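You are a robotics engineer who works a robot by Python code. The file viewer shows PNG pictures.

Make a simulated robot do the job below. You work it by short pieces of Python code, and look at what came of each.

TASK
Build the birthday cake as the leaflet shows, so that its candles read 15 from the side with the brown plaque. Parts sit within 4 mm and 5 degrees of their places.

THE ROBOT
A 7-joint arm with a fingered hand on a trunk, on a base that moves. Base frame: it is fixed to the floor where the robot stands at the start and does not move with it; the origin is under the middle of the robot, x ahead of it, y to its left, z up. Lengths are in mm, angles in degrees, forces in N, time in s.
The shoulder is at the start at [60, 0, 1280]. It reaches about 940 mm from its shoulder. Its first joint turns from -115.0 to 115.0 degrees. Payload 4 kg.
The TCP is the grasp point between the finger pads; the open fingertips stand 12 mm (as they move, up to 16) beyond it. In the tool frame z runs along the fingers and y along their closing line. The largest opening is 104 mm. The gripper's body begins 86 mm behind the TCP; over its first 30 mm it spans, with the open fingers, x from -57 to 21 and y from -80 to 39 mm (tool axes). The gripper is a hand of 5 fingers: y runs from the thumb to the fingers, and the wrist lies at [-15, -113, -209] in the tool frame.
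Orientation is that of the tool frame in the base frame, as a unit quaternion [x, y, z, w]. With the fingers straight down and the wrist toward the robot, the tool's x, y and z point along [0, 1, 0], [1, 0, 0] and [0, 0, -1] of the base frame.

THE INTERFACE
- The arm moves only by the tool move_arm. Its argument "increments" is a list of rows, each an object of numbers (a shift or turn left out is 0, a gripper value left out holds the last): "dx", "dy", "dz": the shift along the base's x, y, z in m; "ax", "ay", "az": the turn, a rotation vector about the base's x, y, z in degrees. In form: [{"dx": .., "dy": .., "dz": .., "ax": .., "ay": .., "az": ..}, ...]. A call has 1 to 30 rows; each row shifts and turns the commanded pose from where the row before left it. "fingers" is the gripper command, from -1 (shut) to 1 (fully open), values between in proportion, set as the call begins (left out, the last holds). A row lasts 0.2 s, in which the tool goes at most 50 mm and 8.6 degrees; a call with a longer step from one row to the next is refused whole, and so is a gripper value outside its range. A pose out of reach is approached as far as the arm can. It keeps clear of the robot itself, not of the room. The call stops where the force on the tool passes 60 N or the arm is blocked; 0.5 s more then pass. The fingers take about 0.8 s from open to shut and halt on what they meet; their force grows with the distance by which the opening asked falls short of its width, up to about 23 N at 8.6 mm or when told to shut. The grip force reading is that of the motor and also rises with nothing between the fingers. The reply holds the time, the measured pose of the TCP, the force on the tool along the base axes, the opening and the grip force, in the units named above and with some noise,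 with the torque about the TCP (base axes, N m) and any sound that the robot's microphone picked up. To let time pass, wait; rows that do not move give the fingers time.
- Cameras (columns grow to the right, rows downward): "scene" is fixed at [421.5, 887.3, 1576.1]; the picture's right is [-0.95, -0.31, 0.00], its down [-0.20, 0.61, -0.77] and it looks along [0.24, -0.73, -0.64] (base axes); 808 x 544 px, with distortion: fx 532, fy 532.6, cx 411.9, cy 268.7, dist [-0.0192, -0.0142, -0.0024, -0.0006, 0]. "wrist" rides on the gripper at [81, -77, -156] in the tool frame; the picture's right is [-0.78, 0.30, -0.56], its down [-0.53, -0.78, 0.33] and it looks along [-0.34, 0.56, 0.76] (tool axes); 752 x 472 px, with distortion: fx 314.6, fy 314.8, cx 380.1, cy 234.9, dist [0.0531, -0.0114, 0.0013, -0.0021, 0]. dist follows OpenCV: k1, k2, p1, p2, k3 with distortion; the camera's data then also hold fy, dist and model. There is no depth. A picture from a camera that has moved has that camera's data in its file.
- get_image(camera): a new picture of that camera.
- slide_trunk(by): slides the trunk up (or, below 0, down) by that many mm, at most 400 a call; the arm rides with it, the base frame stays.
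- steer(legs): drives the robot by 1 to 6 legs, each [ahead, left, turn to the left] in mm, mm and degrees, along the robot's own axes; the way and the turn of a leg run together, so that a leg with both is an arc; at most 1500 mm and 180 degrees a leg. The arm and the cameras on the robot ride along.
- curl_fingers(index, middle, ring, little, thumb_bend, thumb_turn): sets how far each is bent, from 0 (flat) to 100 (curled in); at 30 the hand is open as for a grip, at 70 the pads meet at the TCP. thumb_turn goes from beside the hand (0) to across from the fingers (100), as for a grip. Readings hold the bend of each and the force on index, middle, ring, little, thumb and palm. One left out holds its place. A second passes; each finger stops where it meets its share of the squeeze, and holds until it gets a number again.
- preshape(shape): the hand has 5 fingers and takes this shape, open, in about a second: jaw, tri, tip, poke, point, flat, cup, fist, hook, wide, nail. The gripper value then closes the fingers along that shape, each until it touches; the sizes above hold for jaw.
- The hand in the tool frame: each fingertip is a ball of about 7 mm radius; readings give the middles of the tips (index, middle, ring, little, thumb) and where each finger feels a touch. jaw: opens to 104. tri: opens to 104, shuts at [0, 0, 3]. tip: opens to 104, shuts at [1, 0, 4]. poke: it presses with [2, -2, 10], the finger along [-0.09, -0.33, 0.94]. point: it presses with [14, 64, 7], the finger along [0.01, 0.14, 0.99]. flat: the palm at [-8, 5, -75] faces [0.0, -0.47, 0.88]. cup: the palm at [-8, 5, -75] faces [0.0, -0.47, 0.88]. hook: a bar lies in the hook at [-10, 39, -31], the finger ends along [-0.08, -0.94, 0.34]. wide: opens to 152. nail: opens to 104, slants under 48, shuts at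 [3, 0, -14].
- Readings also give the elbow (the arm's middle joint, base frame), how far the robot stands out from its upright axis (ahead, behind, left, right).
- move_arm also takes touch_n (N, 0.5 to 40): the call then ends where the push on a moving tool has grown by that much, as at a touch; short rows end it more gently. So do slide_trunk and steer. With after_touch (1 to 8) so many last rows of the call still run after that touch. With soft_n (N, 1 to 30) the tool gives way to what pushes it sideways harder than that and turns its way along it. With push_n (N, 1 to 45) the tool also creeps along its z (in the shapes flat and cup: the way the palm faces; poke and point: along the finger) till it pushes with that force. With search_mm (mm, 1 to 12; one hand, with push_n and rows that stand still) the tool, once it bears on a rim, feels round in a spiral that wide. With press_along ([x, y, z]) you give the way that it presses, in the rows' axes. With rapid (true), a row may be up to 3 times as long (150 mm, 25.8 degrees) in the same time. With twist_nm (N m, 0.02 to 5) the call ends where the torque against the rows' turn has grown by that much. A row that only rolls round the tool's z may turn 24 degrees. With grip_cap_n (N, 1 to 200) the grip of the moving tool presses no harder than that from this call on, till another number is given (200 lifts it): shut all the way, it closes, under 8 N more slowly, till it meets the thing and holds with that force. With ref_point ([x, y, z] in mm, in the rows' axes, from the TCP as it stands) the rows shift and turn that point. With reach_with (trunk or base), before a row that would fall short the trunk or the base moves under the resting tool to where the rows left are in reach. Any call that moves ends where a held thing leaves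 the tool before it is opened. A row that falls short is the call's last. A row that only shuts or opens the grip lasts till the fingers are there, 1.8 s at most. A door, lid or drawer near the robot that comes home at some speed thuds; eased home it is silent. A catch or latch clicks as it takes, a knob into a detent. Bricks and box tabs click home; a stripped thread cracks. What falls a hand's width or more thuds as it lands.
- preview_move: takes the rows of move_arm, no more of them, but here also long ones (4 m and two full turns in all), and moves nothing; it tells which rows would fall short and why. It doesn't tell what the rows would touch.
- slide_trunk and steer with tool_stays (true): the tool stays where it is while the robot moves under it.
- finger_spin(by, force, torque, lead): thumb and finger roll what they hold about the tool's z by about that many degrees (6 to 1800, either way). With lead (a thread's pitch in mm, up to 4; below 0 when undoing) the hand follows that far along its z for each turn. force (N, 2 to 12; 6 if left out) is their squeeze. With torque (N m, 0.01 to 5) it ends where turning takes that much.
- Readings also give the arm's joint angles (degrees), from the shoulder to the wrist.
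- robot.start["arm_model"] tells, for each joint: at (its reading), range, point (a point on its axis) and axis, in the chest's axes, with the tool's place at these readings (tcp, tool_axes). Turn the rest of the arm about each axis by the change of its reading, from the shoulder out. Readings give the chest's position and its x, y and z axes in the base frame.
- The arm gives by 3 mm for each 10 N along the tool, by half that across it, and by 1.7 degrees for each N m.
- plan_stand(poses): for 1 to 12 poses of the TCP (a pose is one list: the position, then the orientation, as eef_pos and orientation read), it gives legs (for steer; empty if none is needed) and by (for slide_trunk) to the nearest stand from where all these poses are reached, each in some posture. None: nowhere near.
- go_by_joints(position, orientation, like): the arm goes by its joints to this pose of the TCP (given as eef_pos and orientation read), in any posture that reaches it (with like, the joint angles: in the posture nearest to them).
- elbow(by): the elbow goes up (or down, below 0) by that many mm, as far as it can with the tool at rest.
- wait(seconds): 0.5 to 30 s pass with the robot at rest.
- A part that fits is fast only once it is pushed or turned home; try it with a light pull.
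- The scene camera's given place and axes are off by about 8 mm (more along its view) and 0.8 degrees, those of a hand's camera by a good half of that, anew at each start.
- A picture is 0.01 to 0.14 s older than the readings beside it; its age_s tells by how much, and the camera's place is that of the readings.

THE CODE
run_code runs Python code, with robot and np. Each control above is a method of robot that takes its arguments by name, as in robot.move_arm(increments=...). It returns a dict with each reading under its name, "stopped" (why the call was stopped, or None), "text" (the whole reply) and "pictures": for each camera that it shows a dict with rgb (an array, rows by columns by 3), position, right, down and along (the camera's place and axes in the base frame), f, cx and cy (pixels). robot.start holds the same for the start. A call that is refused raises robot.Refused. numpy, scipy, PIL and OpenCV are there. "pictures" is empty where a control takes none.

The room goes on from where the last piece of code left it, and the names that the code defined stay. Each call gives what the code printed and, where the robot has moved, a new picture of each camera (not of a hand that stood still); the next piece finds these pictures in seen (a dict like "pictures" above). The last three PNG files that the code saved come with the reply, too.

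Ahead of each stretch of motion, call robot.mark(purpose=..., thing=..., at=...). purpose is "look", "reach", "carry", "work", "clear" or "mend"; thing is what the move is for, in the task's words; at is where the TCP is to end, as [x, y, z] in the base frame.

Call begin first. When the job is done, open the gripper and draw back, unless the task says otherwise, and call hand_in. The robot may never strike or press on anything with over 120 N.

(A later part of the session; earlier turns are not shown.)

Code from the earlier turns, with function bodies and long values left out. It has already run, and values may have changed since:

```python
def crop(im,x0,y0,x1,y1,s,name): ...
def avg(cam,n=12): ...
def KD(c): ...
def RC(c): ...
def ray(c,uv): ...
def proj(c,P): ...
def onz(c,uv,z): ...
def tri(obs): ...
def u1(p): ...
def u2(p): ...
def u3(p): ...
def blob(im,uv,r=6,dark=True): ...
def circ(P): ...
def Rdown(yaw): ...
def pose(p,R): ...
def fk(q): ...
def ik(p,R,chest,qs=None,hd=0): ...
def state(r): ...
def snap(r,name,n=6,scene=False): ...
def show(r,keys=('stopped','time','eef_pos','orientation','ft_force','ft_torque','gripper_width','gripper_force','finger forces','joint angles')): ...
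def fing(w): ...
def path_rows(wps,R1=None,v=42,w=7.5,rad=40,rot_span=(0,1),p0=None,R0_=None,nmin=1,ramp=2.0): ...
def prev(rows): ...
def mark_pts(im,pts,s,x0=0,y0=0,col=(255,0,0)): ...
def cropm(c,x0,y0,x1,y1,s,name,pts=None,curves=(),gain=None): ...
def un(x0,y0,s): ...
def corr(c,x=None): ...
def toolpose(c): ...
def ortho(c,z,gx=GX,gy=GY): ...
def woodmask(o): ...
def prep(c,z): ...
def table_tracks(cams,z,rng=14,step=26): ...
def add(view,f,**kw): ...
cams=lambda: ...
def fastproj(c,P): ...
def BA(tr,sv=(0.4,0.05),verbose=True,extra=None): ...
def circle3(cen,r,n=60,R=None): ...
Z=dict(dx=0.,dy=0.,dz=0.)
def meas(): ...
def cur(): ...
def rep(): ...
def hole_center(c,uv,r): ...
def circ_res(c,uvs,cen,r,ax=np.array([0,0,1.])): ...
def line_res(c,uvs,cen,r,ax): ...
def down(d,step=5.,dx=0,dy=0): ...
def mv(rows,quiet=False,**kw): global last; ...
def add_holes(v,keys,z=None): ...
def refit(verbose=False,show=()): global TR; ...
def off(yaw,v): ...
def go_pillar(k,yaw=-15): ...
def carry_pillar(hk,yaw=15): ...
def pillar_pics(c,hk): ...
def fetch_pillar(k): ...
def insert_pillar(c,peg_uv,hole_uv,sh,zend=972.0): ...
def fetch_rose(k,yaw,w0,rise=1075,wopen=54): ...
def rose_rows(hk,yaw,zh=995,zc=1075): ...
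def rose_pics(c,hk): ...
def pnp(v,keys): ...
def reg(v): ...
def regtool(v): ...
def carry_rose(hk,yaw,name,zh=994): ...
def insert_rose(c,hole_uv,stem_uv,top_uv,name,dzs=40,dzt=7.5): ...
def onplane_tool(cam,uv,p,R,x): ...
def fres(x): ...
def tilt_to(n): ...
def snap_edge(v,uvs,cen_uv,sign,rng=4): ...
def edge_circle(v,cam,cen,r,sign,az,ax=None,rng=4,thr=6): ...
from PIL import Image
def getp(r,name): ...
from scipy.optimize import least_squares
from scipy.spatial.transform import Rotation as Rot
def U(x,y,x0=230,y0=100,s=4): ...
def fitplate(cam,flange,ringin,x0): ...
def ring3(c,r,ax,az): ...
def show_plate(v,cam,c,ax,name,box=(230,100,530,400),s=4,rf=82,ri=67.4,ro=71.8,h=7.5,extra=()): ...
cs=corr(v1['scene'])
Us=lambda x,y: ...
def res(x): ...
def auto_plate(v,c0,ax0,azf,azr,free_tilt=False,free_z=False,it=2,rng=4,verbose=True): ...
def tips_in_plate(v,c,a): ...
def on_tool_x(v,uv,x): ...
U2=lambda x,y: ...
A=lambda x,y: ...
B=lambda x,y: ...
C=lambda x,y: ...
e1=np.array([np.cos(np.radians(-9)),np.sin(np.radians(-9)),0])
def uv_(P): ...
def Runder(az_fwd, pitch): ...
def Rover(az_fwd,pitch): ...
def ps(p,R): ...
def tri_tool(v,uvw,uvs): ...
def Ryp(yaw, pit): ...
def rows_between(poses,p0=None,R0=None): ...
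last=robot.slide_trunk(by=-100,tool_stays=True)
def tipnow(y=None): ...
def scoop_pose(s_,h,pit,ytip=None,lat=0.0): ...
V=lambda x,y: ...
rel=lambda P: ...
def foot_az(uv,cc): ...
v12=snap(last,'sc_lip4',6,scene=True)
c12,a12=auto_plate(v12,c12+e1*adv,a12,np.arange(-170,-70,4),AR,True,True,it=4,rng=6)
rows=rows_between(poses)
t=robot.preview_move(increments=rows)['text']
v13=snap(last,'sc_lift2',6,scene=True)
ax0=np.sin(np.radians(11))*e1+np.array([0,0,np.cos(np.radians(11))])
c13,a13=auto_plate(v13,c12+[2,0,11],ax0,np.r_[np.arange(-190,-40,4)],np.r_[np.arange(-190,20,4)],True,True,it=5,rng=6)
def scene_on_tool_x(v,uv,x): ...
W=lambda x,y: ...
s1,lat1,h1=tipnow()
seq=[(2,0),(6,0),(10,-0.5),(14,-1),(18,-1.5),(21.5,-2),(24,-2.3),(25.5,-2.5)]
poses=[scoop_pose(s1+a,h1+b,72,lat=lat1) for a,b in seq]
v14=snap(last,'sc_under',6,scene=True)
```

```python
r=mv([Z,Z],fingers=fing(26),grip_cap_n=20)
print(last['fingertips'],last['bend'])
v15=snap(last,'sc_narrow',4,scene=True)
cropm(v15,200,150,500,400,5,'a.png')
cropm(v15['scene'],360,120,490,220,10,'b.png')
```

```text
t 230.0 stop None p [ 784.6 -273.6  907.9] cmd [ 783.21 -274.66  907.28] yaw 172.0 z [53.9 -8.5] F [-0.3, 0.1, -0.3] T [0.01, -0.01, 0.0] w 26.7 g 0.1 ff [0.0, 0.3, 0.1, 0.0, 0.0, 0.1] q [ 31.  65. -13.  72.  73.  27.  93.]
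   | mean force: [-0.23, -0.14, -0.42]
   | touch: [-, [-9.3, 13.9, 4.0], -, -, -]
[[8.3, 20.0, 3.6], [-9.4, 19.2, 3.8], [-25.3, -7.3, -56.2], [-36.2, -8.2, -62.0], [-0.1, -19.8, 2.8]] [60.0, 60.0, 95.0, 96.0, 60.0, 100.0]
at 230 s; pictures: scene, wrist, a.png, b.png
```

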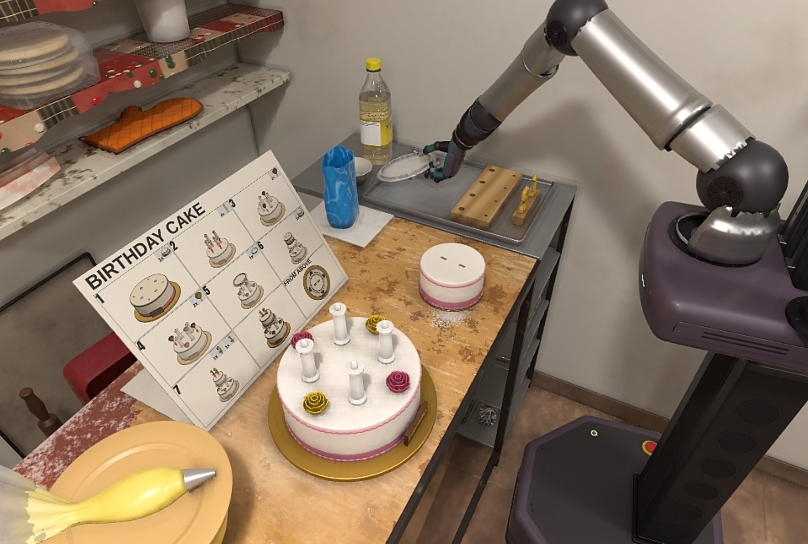

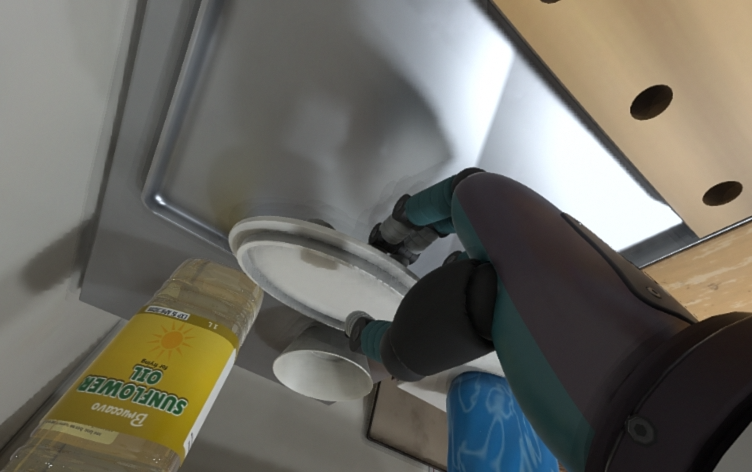

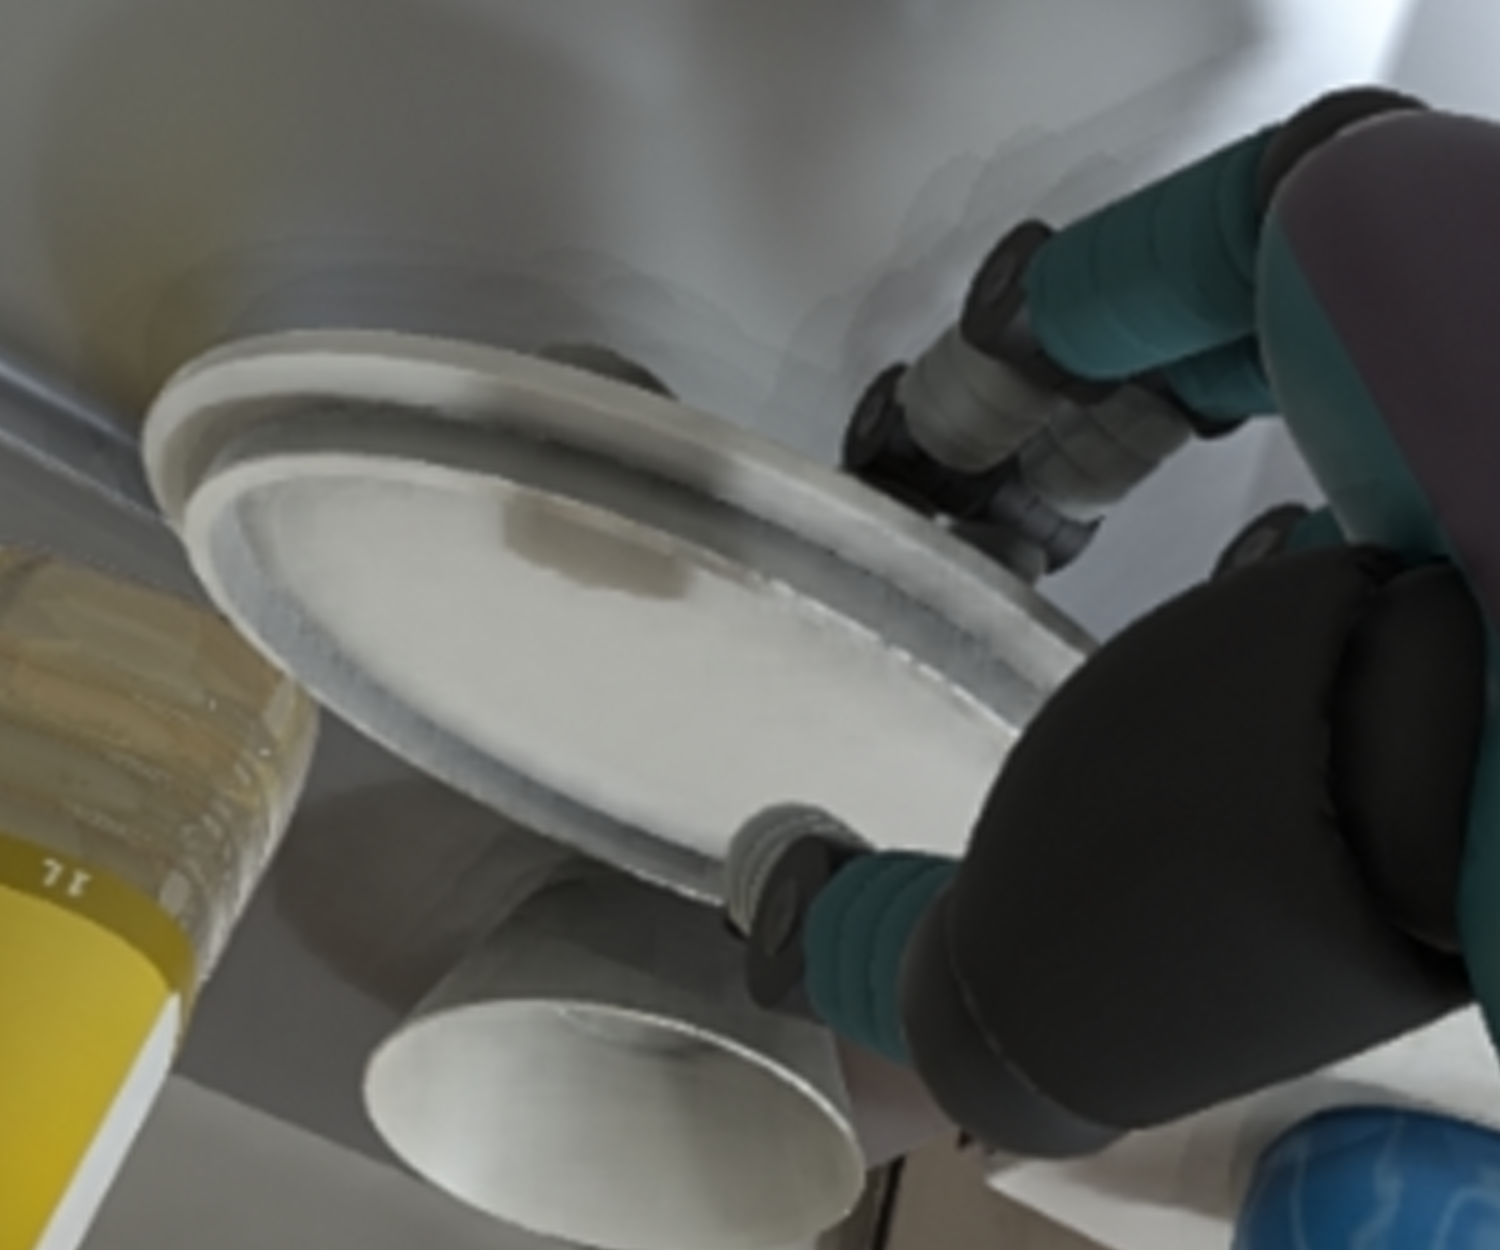

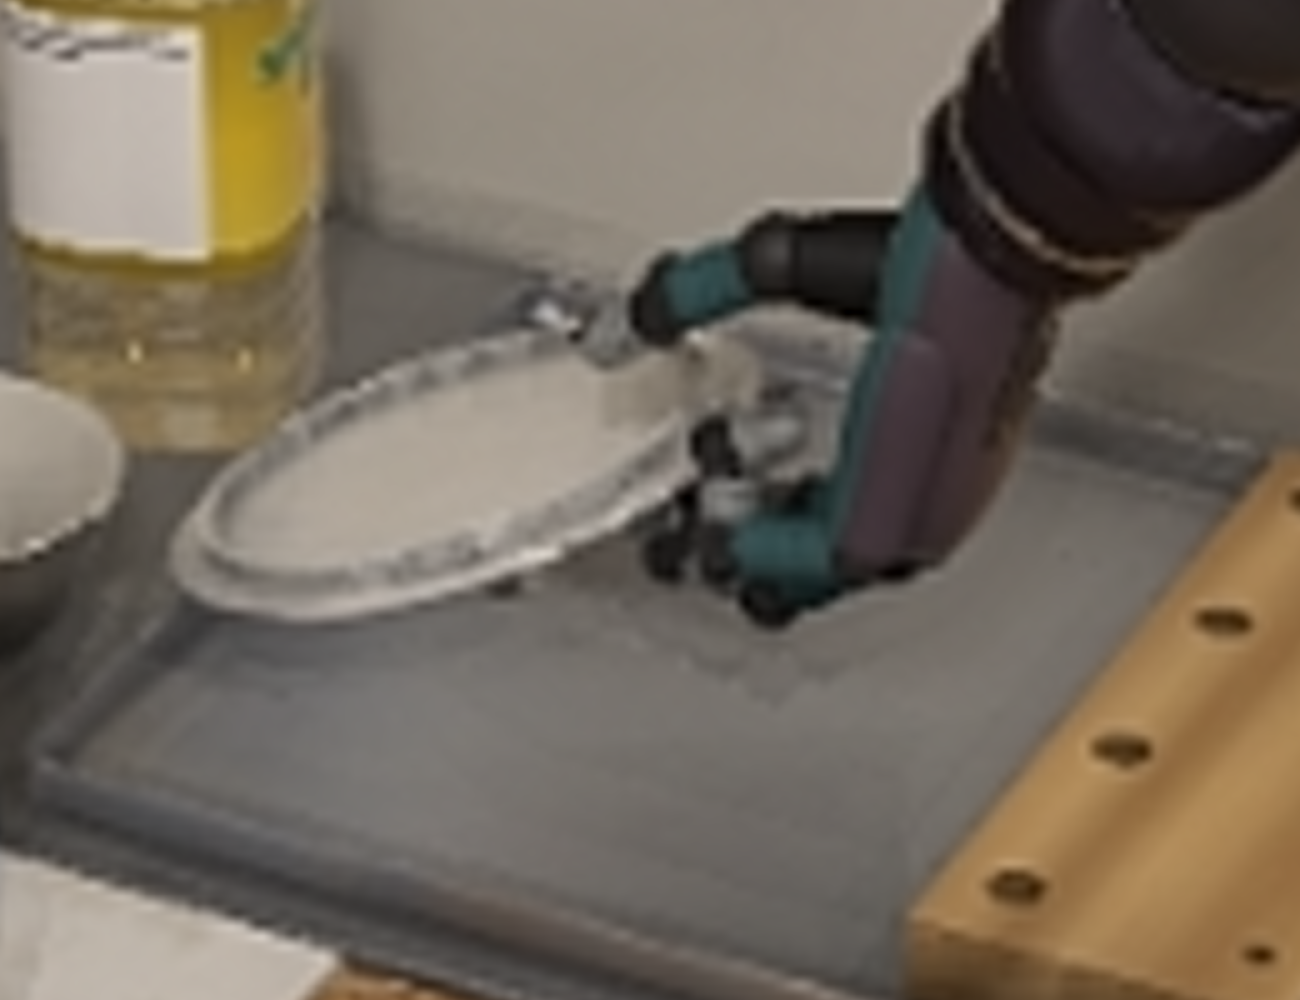

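```python
last=robot.curl_fingers(thumb_bend=90); rep()
print(last['fingertips'],last['bend'])
v16=snap(last,'sc_clamp',6,scene=True)
cropm(v16,200,150,500,400,5,'a.png')
cropm(v16['scene'],360,120,490,220,10,'b.png')
```

```text
t 231.3 stop None p [ 784.8 -273.5  907.7] cmd [ 783.21 -274.66  907.28] yaw 172.1 z [53.9 -8.4] F [-0.6, -0.1, -0.1] T [0.03, 0.01, 0.0] w 5.9 g 14.0 ff [8.9, 4.2, 0.0, 0.0, 14.4, 0.0] q [ 31.  65. -13.  72.  73.  27.  93.]
   | mean force: [-0.26, -0.06, -0.21]
   | touch: [[12.0, 32.1, -28.5], [-7.7, 21.0, 3.8], -, -, [5.7, 21.1, -12.1]]
[[8.3, 29.1, 4.8], [-9.3, 26.7, 4.6], [-24.9, -7.5, -54.9], [-36.2, -8.2, -62.0], [6.6, 18.4, -12.7]] [53.0, 55.0, 95.0, 96.0, 78.0, 100.0]
at 231 s; pictures: scene, wrist, a.png, b.png
```

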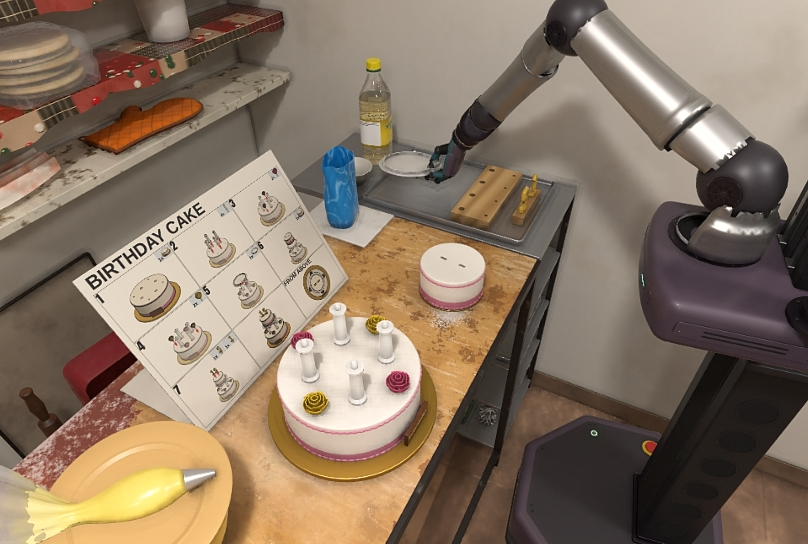

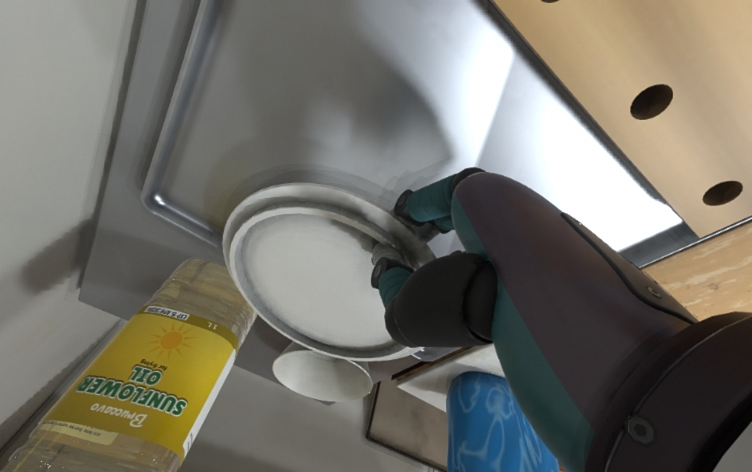

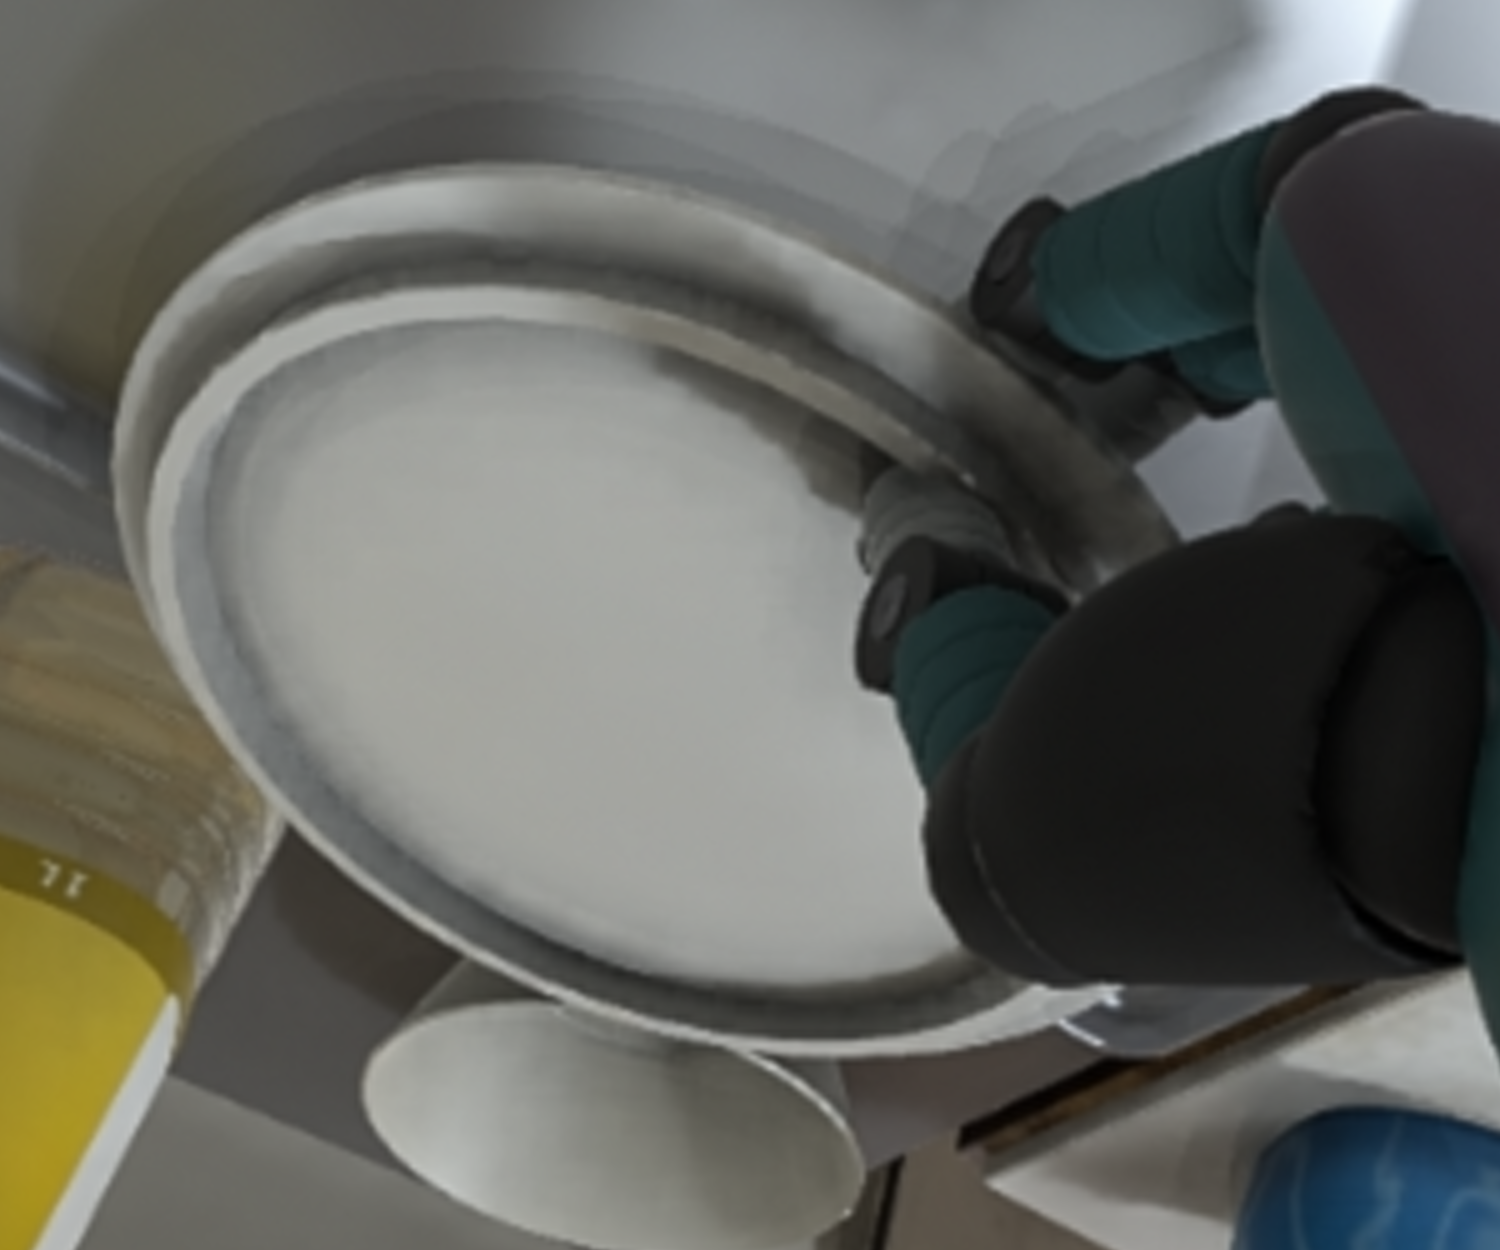

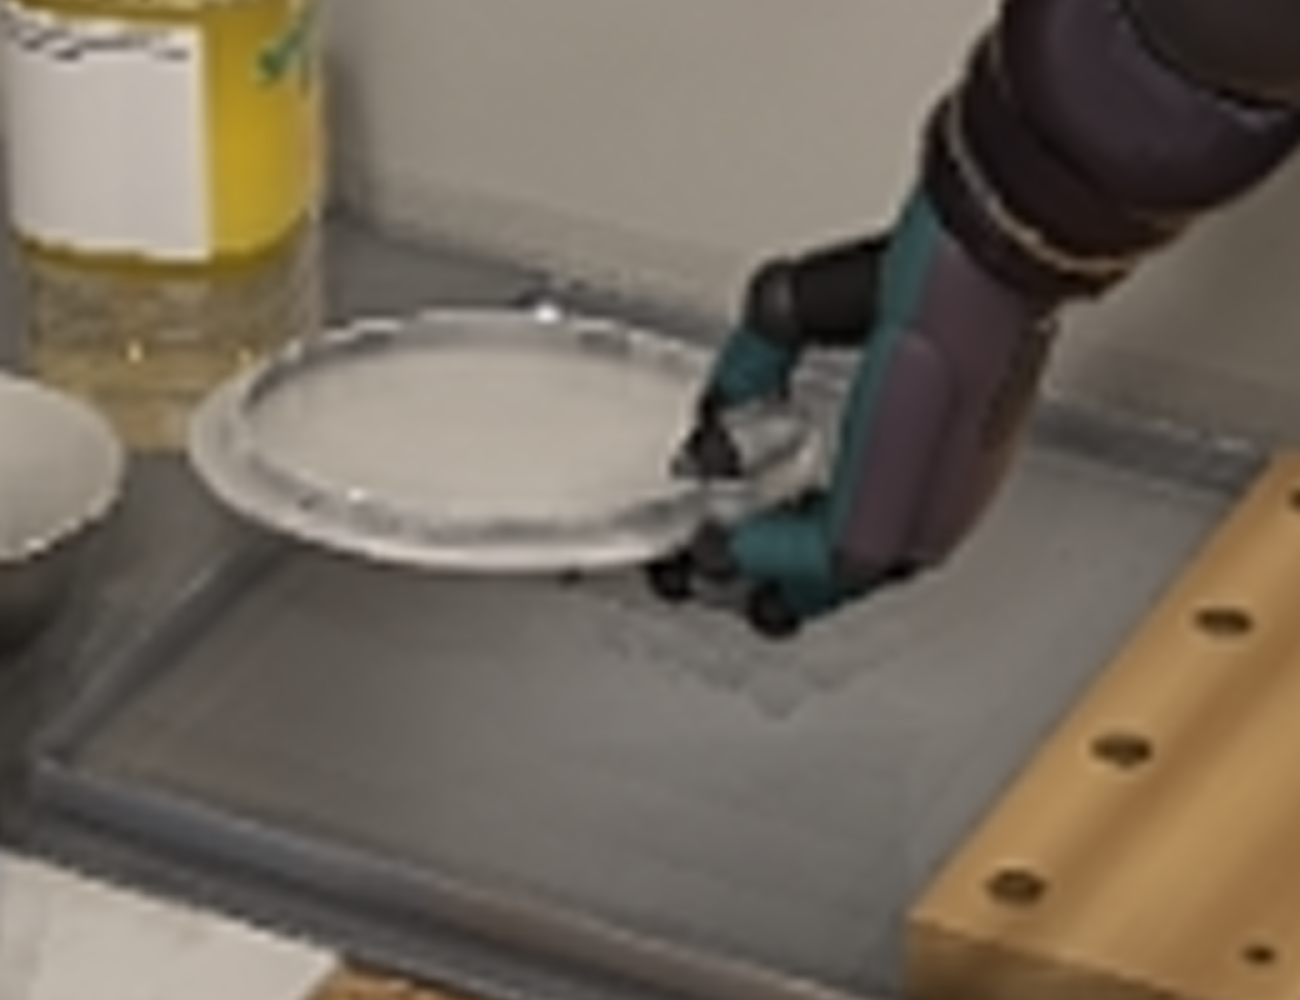

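```python
from scipy.ndimage import map_coordinates, gaussian_filter
def tp(v):
    p,R=toolpose(v)
    return np.array(p),(R if hasattr(R,'apply') else Rot.from_matrix(R))
def projN(cam,Ps): return np.array([np.array(proj(cam,P)).ravel() for P in Ps])
GEO=dict(rf=81.8,ri=67.4,ro=71.8,h=7.0,t=3.0)
def pcirc(kind,g):
    return {'fb':(g['rf'],-g['t']),'ft':(g['rf'],0),'ro':(g['ro'],g['h']),'ri':(g['ri'],g['h']),'fi':(g['ri'],0)}[kind]
def plate_res(cam,pts,c,ax,g):
    out=[]
    for k,uvs in pts.items():
        if len(uvs)==0: continue
        r_,z_=pcirc(k,g)
        cv_=projN(cam,ring3(c+ax*z_,r_,ax,np.arange(0,360.1,3)))
        a=cv_[:-1]; d=cv_[1:]-a; L2=(d**2).sum(1)
        for u in uvs:
            t=np.clip(((u-a)*d).sum(1)/L2,0,1); q=a+t[:,None]*d; dd=np.linalg.norm(u-q,axis=1); i=dd.argmin()
            out.append(((u-a[i])[0]*d[i][1]-(u-a[i])[1]*d[i][0])/np.sqrt(L2[i]))
    return np.array(out)
def axof(x): 
    a=np.array([x[0],x[1],1.]); return a/np.linalg.norm(a)
X=lambda L:[U(x,y,200,150,5) for x,y in L]
pts16={'fb':X([(300,203),(420,168),(520,163),(640,178),(760,218),(900,283),(200,272)]),
       'ft':X([(112,450),(122,545),(1000,1035),(1080,1003)]),
       'ro':X([(350,297),(470,284),(600,293),(720,325),(850,390),(950,457),(148,530),(190,680),(290,825),(420,930),(560,1003),(700,1045)]),
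       'ri':X([(300,355),(400,324),(500,318),(620,335),(760,382),(860,438),(178,480),(171,560),(700,1031),(850,1040)]),
       'fi':X([(208,540),(400,862),(560,958),(700,988),(850,988)])}
cam16=corr(v16)
def res(x):
    g=dict(GEO,h=x[5],t=x[6],ri=x[7],ro=x[8])
    return np.r_[plate_res(cam16,pts16,x[:3],axof(x[3:5]),g),(x[5]-7)/2,(x[6]-3)/2,(x[7]-67.4)/1,(x[8]-71.8)/1]
s=least_squares(res,[828,-281,895,0,0,7,3,67.4,71.8],x_scale=[1,1,1,.01,.01,1,1,1,1],loss='soft_l1',f_scale=0.5)
print(np.round(s.x,2),np.round(s.fun,1))
c16,a16=s.x[:3],axof(s.x[3:5])
tips_in_plate(v16,c16,a16)
show_plate(v16,cam16,c16,a16,'a.png',box=(200,150,500,400),s=5,h=s.x[5],ri=s.x[7],ro=s.x[8],rf=81.8)
show_plate(v16['scene'],cs,c16,a16,'b.png',box=(360,120,490,220),s=10,h=s.x[5],rf=81.8)
```

```text
[ 829.6  -290.34  884.43    0.     -0.15    7.02    2.71   67.37   71.9 ] [-0.1 -0.4 -0.4 -0.3  0.8  0.5  0.  -0.1  0.3  0.3  0.1  0.1  0.5 -0.3 -0.9 -0.5 -1.1  0.5  1.4  0.4  0.3  0.1 -0.1  0.   0.3  0.4  0.5  0.2  0.3 -1.8 -1.
 -0.5 -0.8  0.1 -2.  -2.5  0.1  2.1  0.  -0.1 -0.   0.1]
i [ 50.3 171.   -5.6] | m [ 52.9 151.4  -5.9] | t [ 64.2 167.5   9.1] | 
 plate in tool [ 9.3  9.8 51.5] [ 0.15 -0.95 -0.28]
at 231 s; pictures: a.png, b.png
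```

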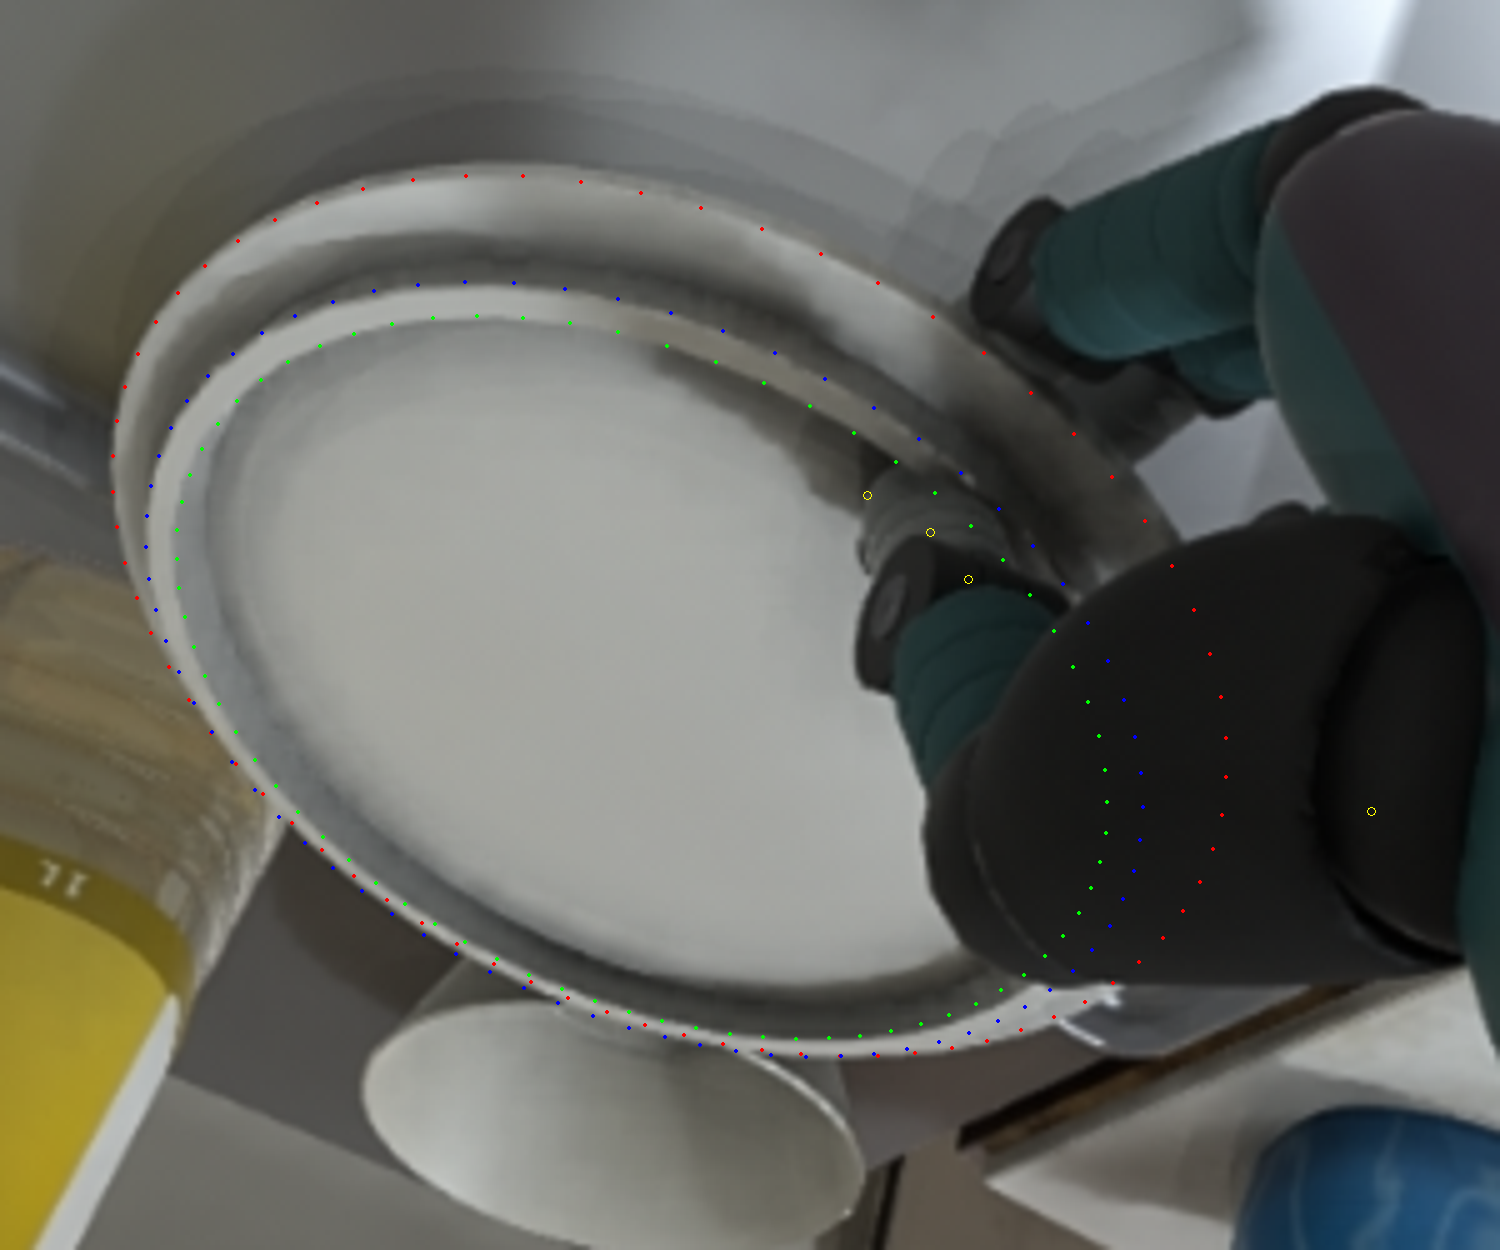

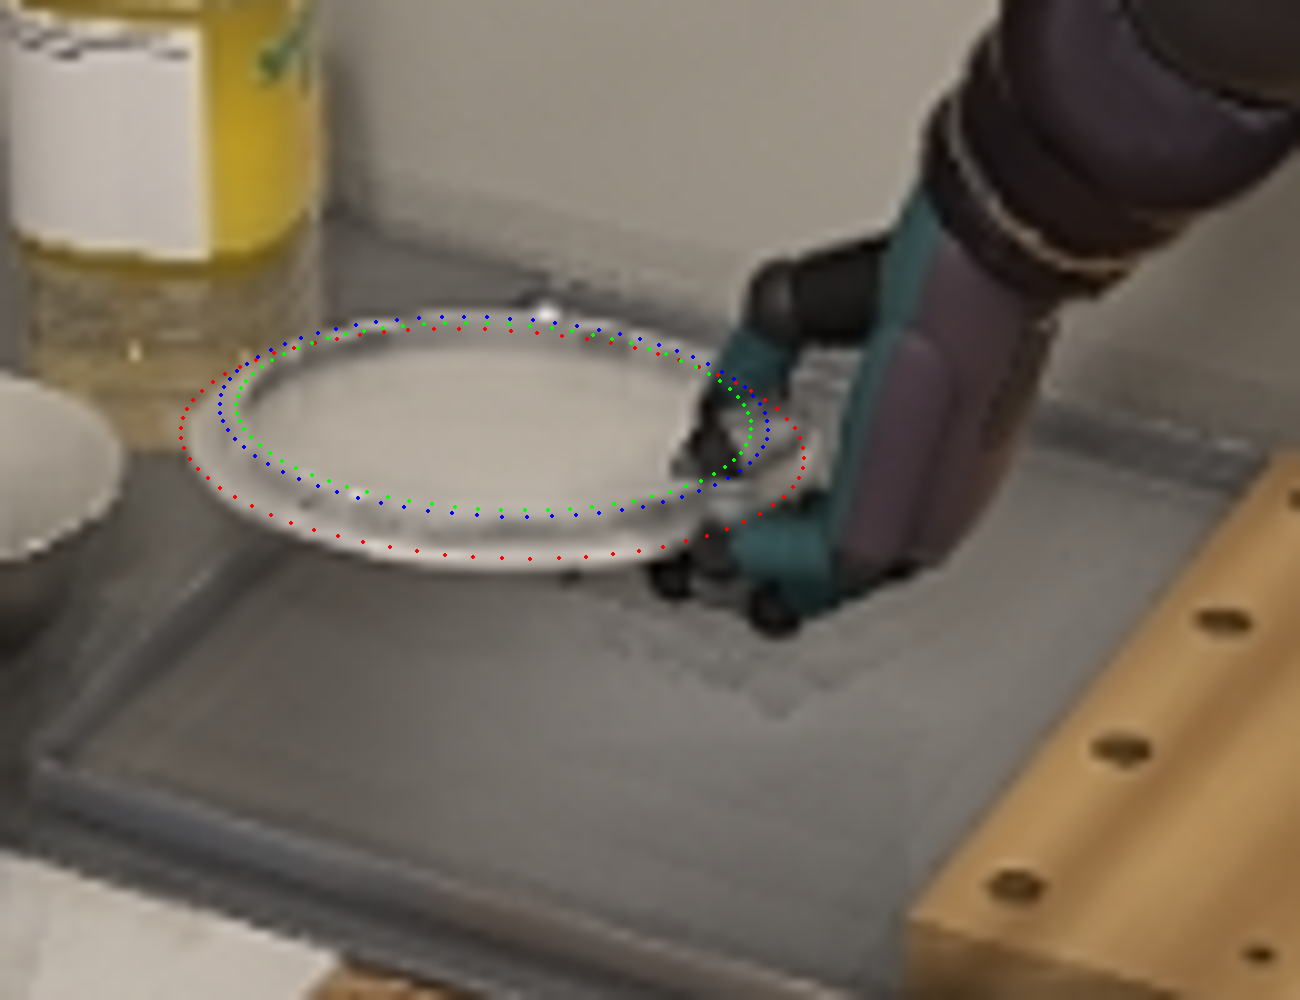

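```python
p0,R0_=cur()
pw,Rw=tp(v16)
c_tool=Rw.inv().apply(c16-pw); a_tool=Rw.inv().apply(a16)
offs=R0_.apply(c_tool)
wps=[p0+[-6,2,30],np.array([800,-262,975])-offs,np.array([735,-130,1045])-offs]
robot.mark(purpose='carry', thing='separator plate', at=[688.0,368.0,1040.0])
rows=path_rows(wps,v=30,rad=30)
t=robot.preview_move(increments=rows)['text']; print(len(rows),t[:100]); assert 'every row is in reach' in t
r=mv(rows)
print(last['fingertips'],last['bend'])
v17=snap(last,'carry1',10,scene=True)
cropm(v17,200,150,500,400,5,'a.png')
u=np.array(proj(cs,np.array([735,-130,1045.]))).ravel().astype(int); print(u)
cropm(v17['scene'],u[0]-50,u[1]-30,u[0]+60,u[1]+35,14,'b.png')
```

```text
11 every row is in reach
fingertips at the last pose, as now bent (base frame): [[686.0, -121.0, 1042.0
t 234.1 stop None p [ 691.9 -111.2 1069.9] cmd [ 691.02 -113.6  1070.22] yaw 172.0 z [53.9 -8.5] F [0.5, -0.4, -0.7] T [0.02, -0.02, -0.01] w 6.0 g 14.3 ff [9.2, 4.6, 0.1, 0.0, 15.1, 0.0] q [ 13.  27. -19. 111.  68.  20. 101.]
   | touch: [[12.8, 32.7, -28.4], [-8.5, 21.0, 4.1], -, -, [4.9, 20.8, -11.8]]
[[8.1, 28.4, 5.5], [-8.5, 26.2, 4.6], [-24.9, -7.5, -54.9], [-36.2, -8.2, -62.0], [6.6, 18.4, -12.7]] [53.0, 55.0, 95.0, 96.0, 78.0, 100.0]
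[426 138]
at 234 s; pictures: scene, wrist, a.png, b.png
```

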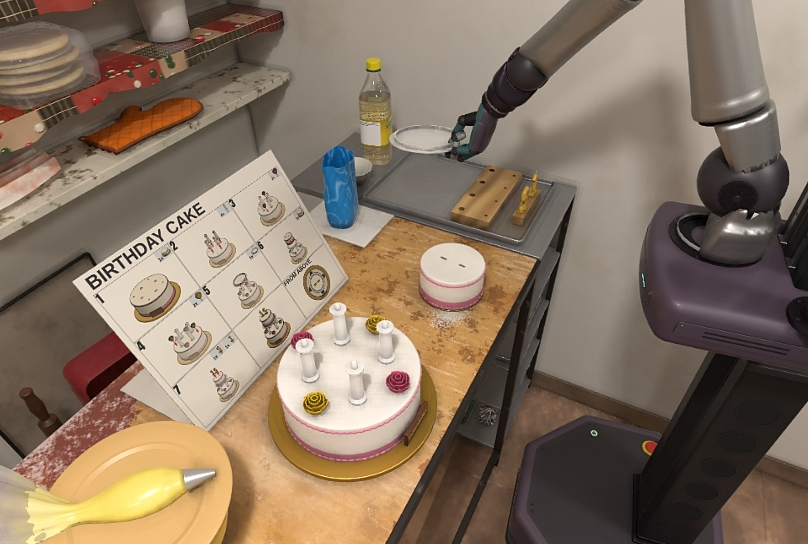

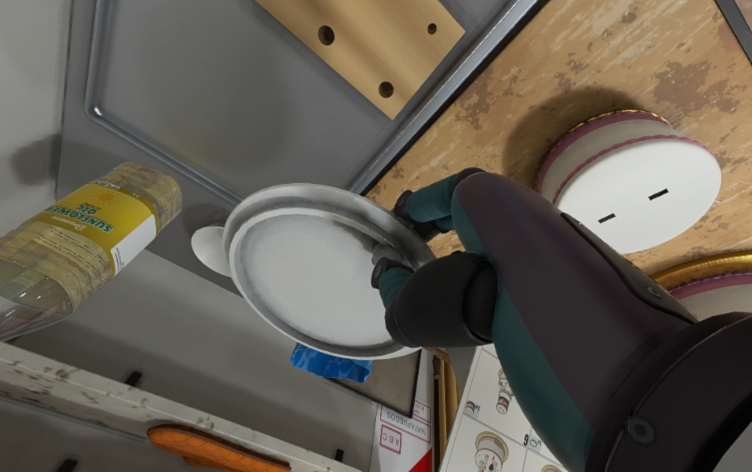

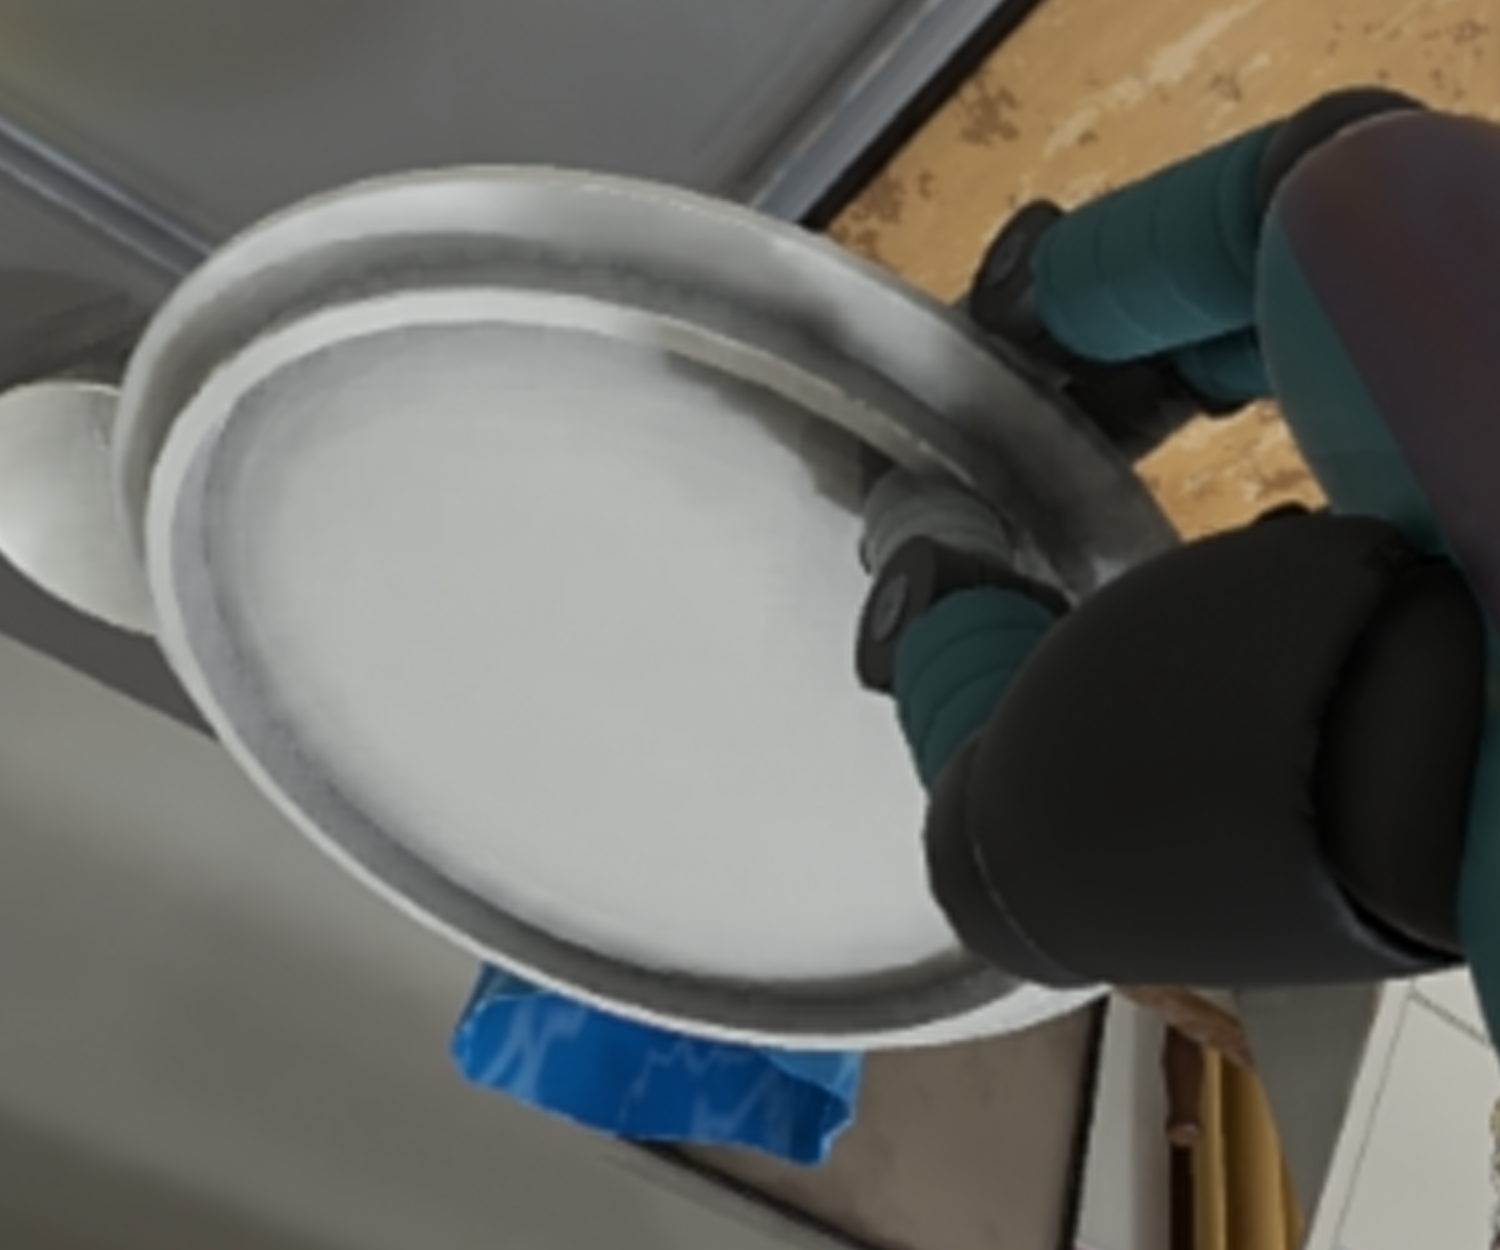

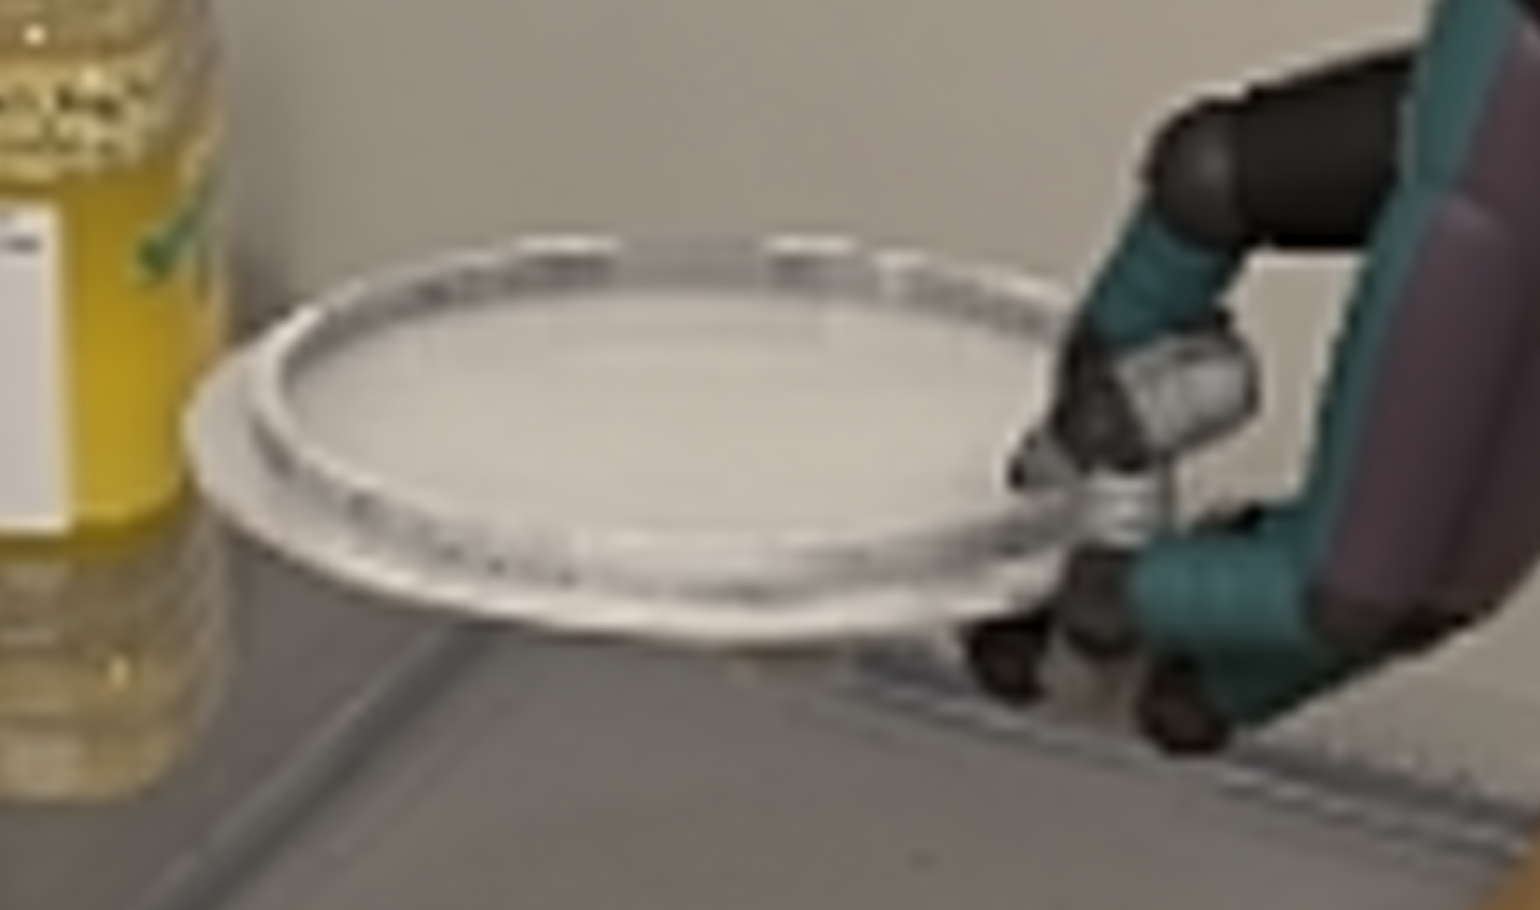

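```python
v17b=snap(last,'carry1b',24,scene=True)
A_=np.asarray(v17b['scene']['rgb'],float); B_=np.mean([np.asarray(v['scene']['rgb'],float) for v in (v13,v14,v12)],0)
B_=np.asarray(v12['scene']['rgb'],float)*0.5+np.asarray(v13['scene']['rgb'],float)*0.5
x0,y0,x1,y1=405,146,455,164
def big(im,s=28): return np.asarray(Image.fromarray(np.clip(im,0,255).astype(np.uint8)).resize((im.shape[1]*s,im.shape[0]*s),Image.NEAREST))
a=A_[y0:y1,x0:x1]
warm=(a[...,0]-a[...,2])
Image.fromarray(np.vstack([big((a-60)*2.5),big(np.repeat(((warm-5)*10)[...,None],3,2))])).save('a.png')
np.set_printoptions(linewidth=220)
print(np.arange(424,442))
for y in range(152,159): print(y,np.round(A_[y,424:442,0]-A_[y,424:442,2]).astype(int))
for y in range(152,159): print(y,np.round(A_[y,424:442].mean(1)).astype(int))
```

```text
[424 425 426 427 428 429 430 431 432 433 434 435 436 437 438 439 440 441]
152 [20 20 20 21 21 19 19 19 18 18 18 19 19 18 16 15 15 16]
153 [18 18 19 20 21 20 19 18 18 18 18 17 17 14 12 11 11 12]
154 [13 13 14 17 20 20 18 16 15 16 15 15 14 10  6  5  6  6]
155 [ 9 10 11 14 17 18 16 14 14 13 13 12 10  6  3  2  2  3]
156 [10 10 10 11 14 14 14 12 12 11 12 10  7  4  2  1  1  1]
157 [10 10 10 10 11 11 11 11 10 11 10  9  7  5  4  2  3  2]
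158 [10 11 10 10 10 10 10 11 10 10 10  9  8  8  6  5  5  4]
152 [200 202 203 204 203 201 202 201 199 200 198 196 184 181 179 173 162 152]
153 [142 149 155 157 155 152 151 148 141 137 128 124 118 109 113 109 110 111]
154 [ 93  98 103  95  86  77  74  73  72  73  74  80  89  77  73  75  87  79]
155 [100  98  97  96 103  99  86  84  84  86  85  89  91  72  65  68  71  75]
156 [103 102 102 102 107 108  99  96  95  94  94  99 100  91  84  75  67  67]
157 [104 104 104 103 102 105 104 104 103 102 100  95  90  84  83  93  98  95]
158 [103 104 105 104 104 104 104 103  99  98 105 104 101  97  90  85  81  81]
at 234 s; pictures: a.png
```

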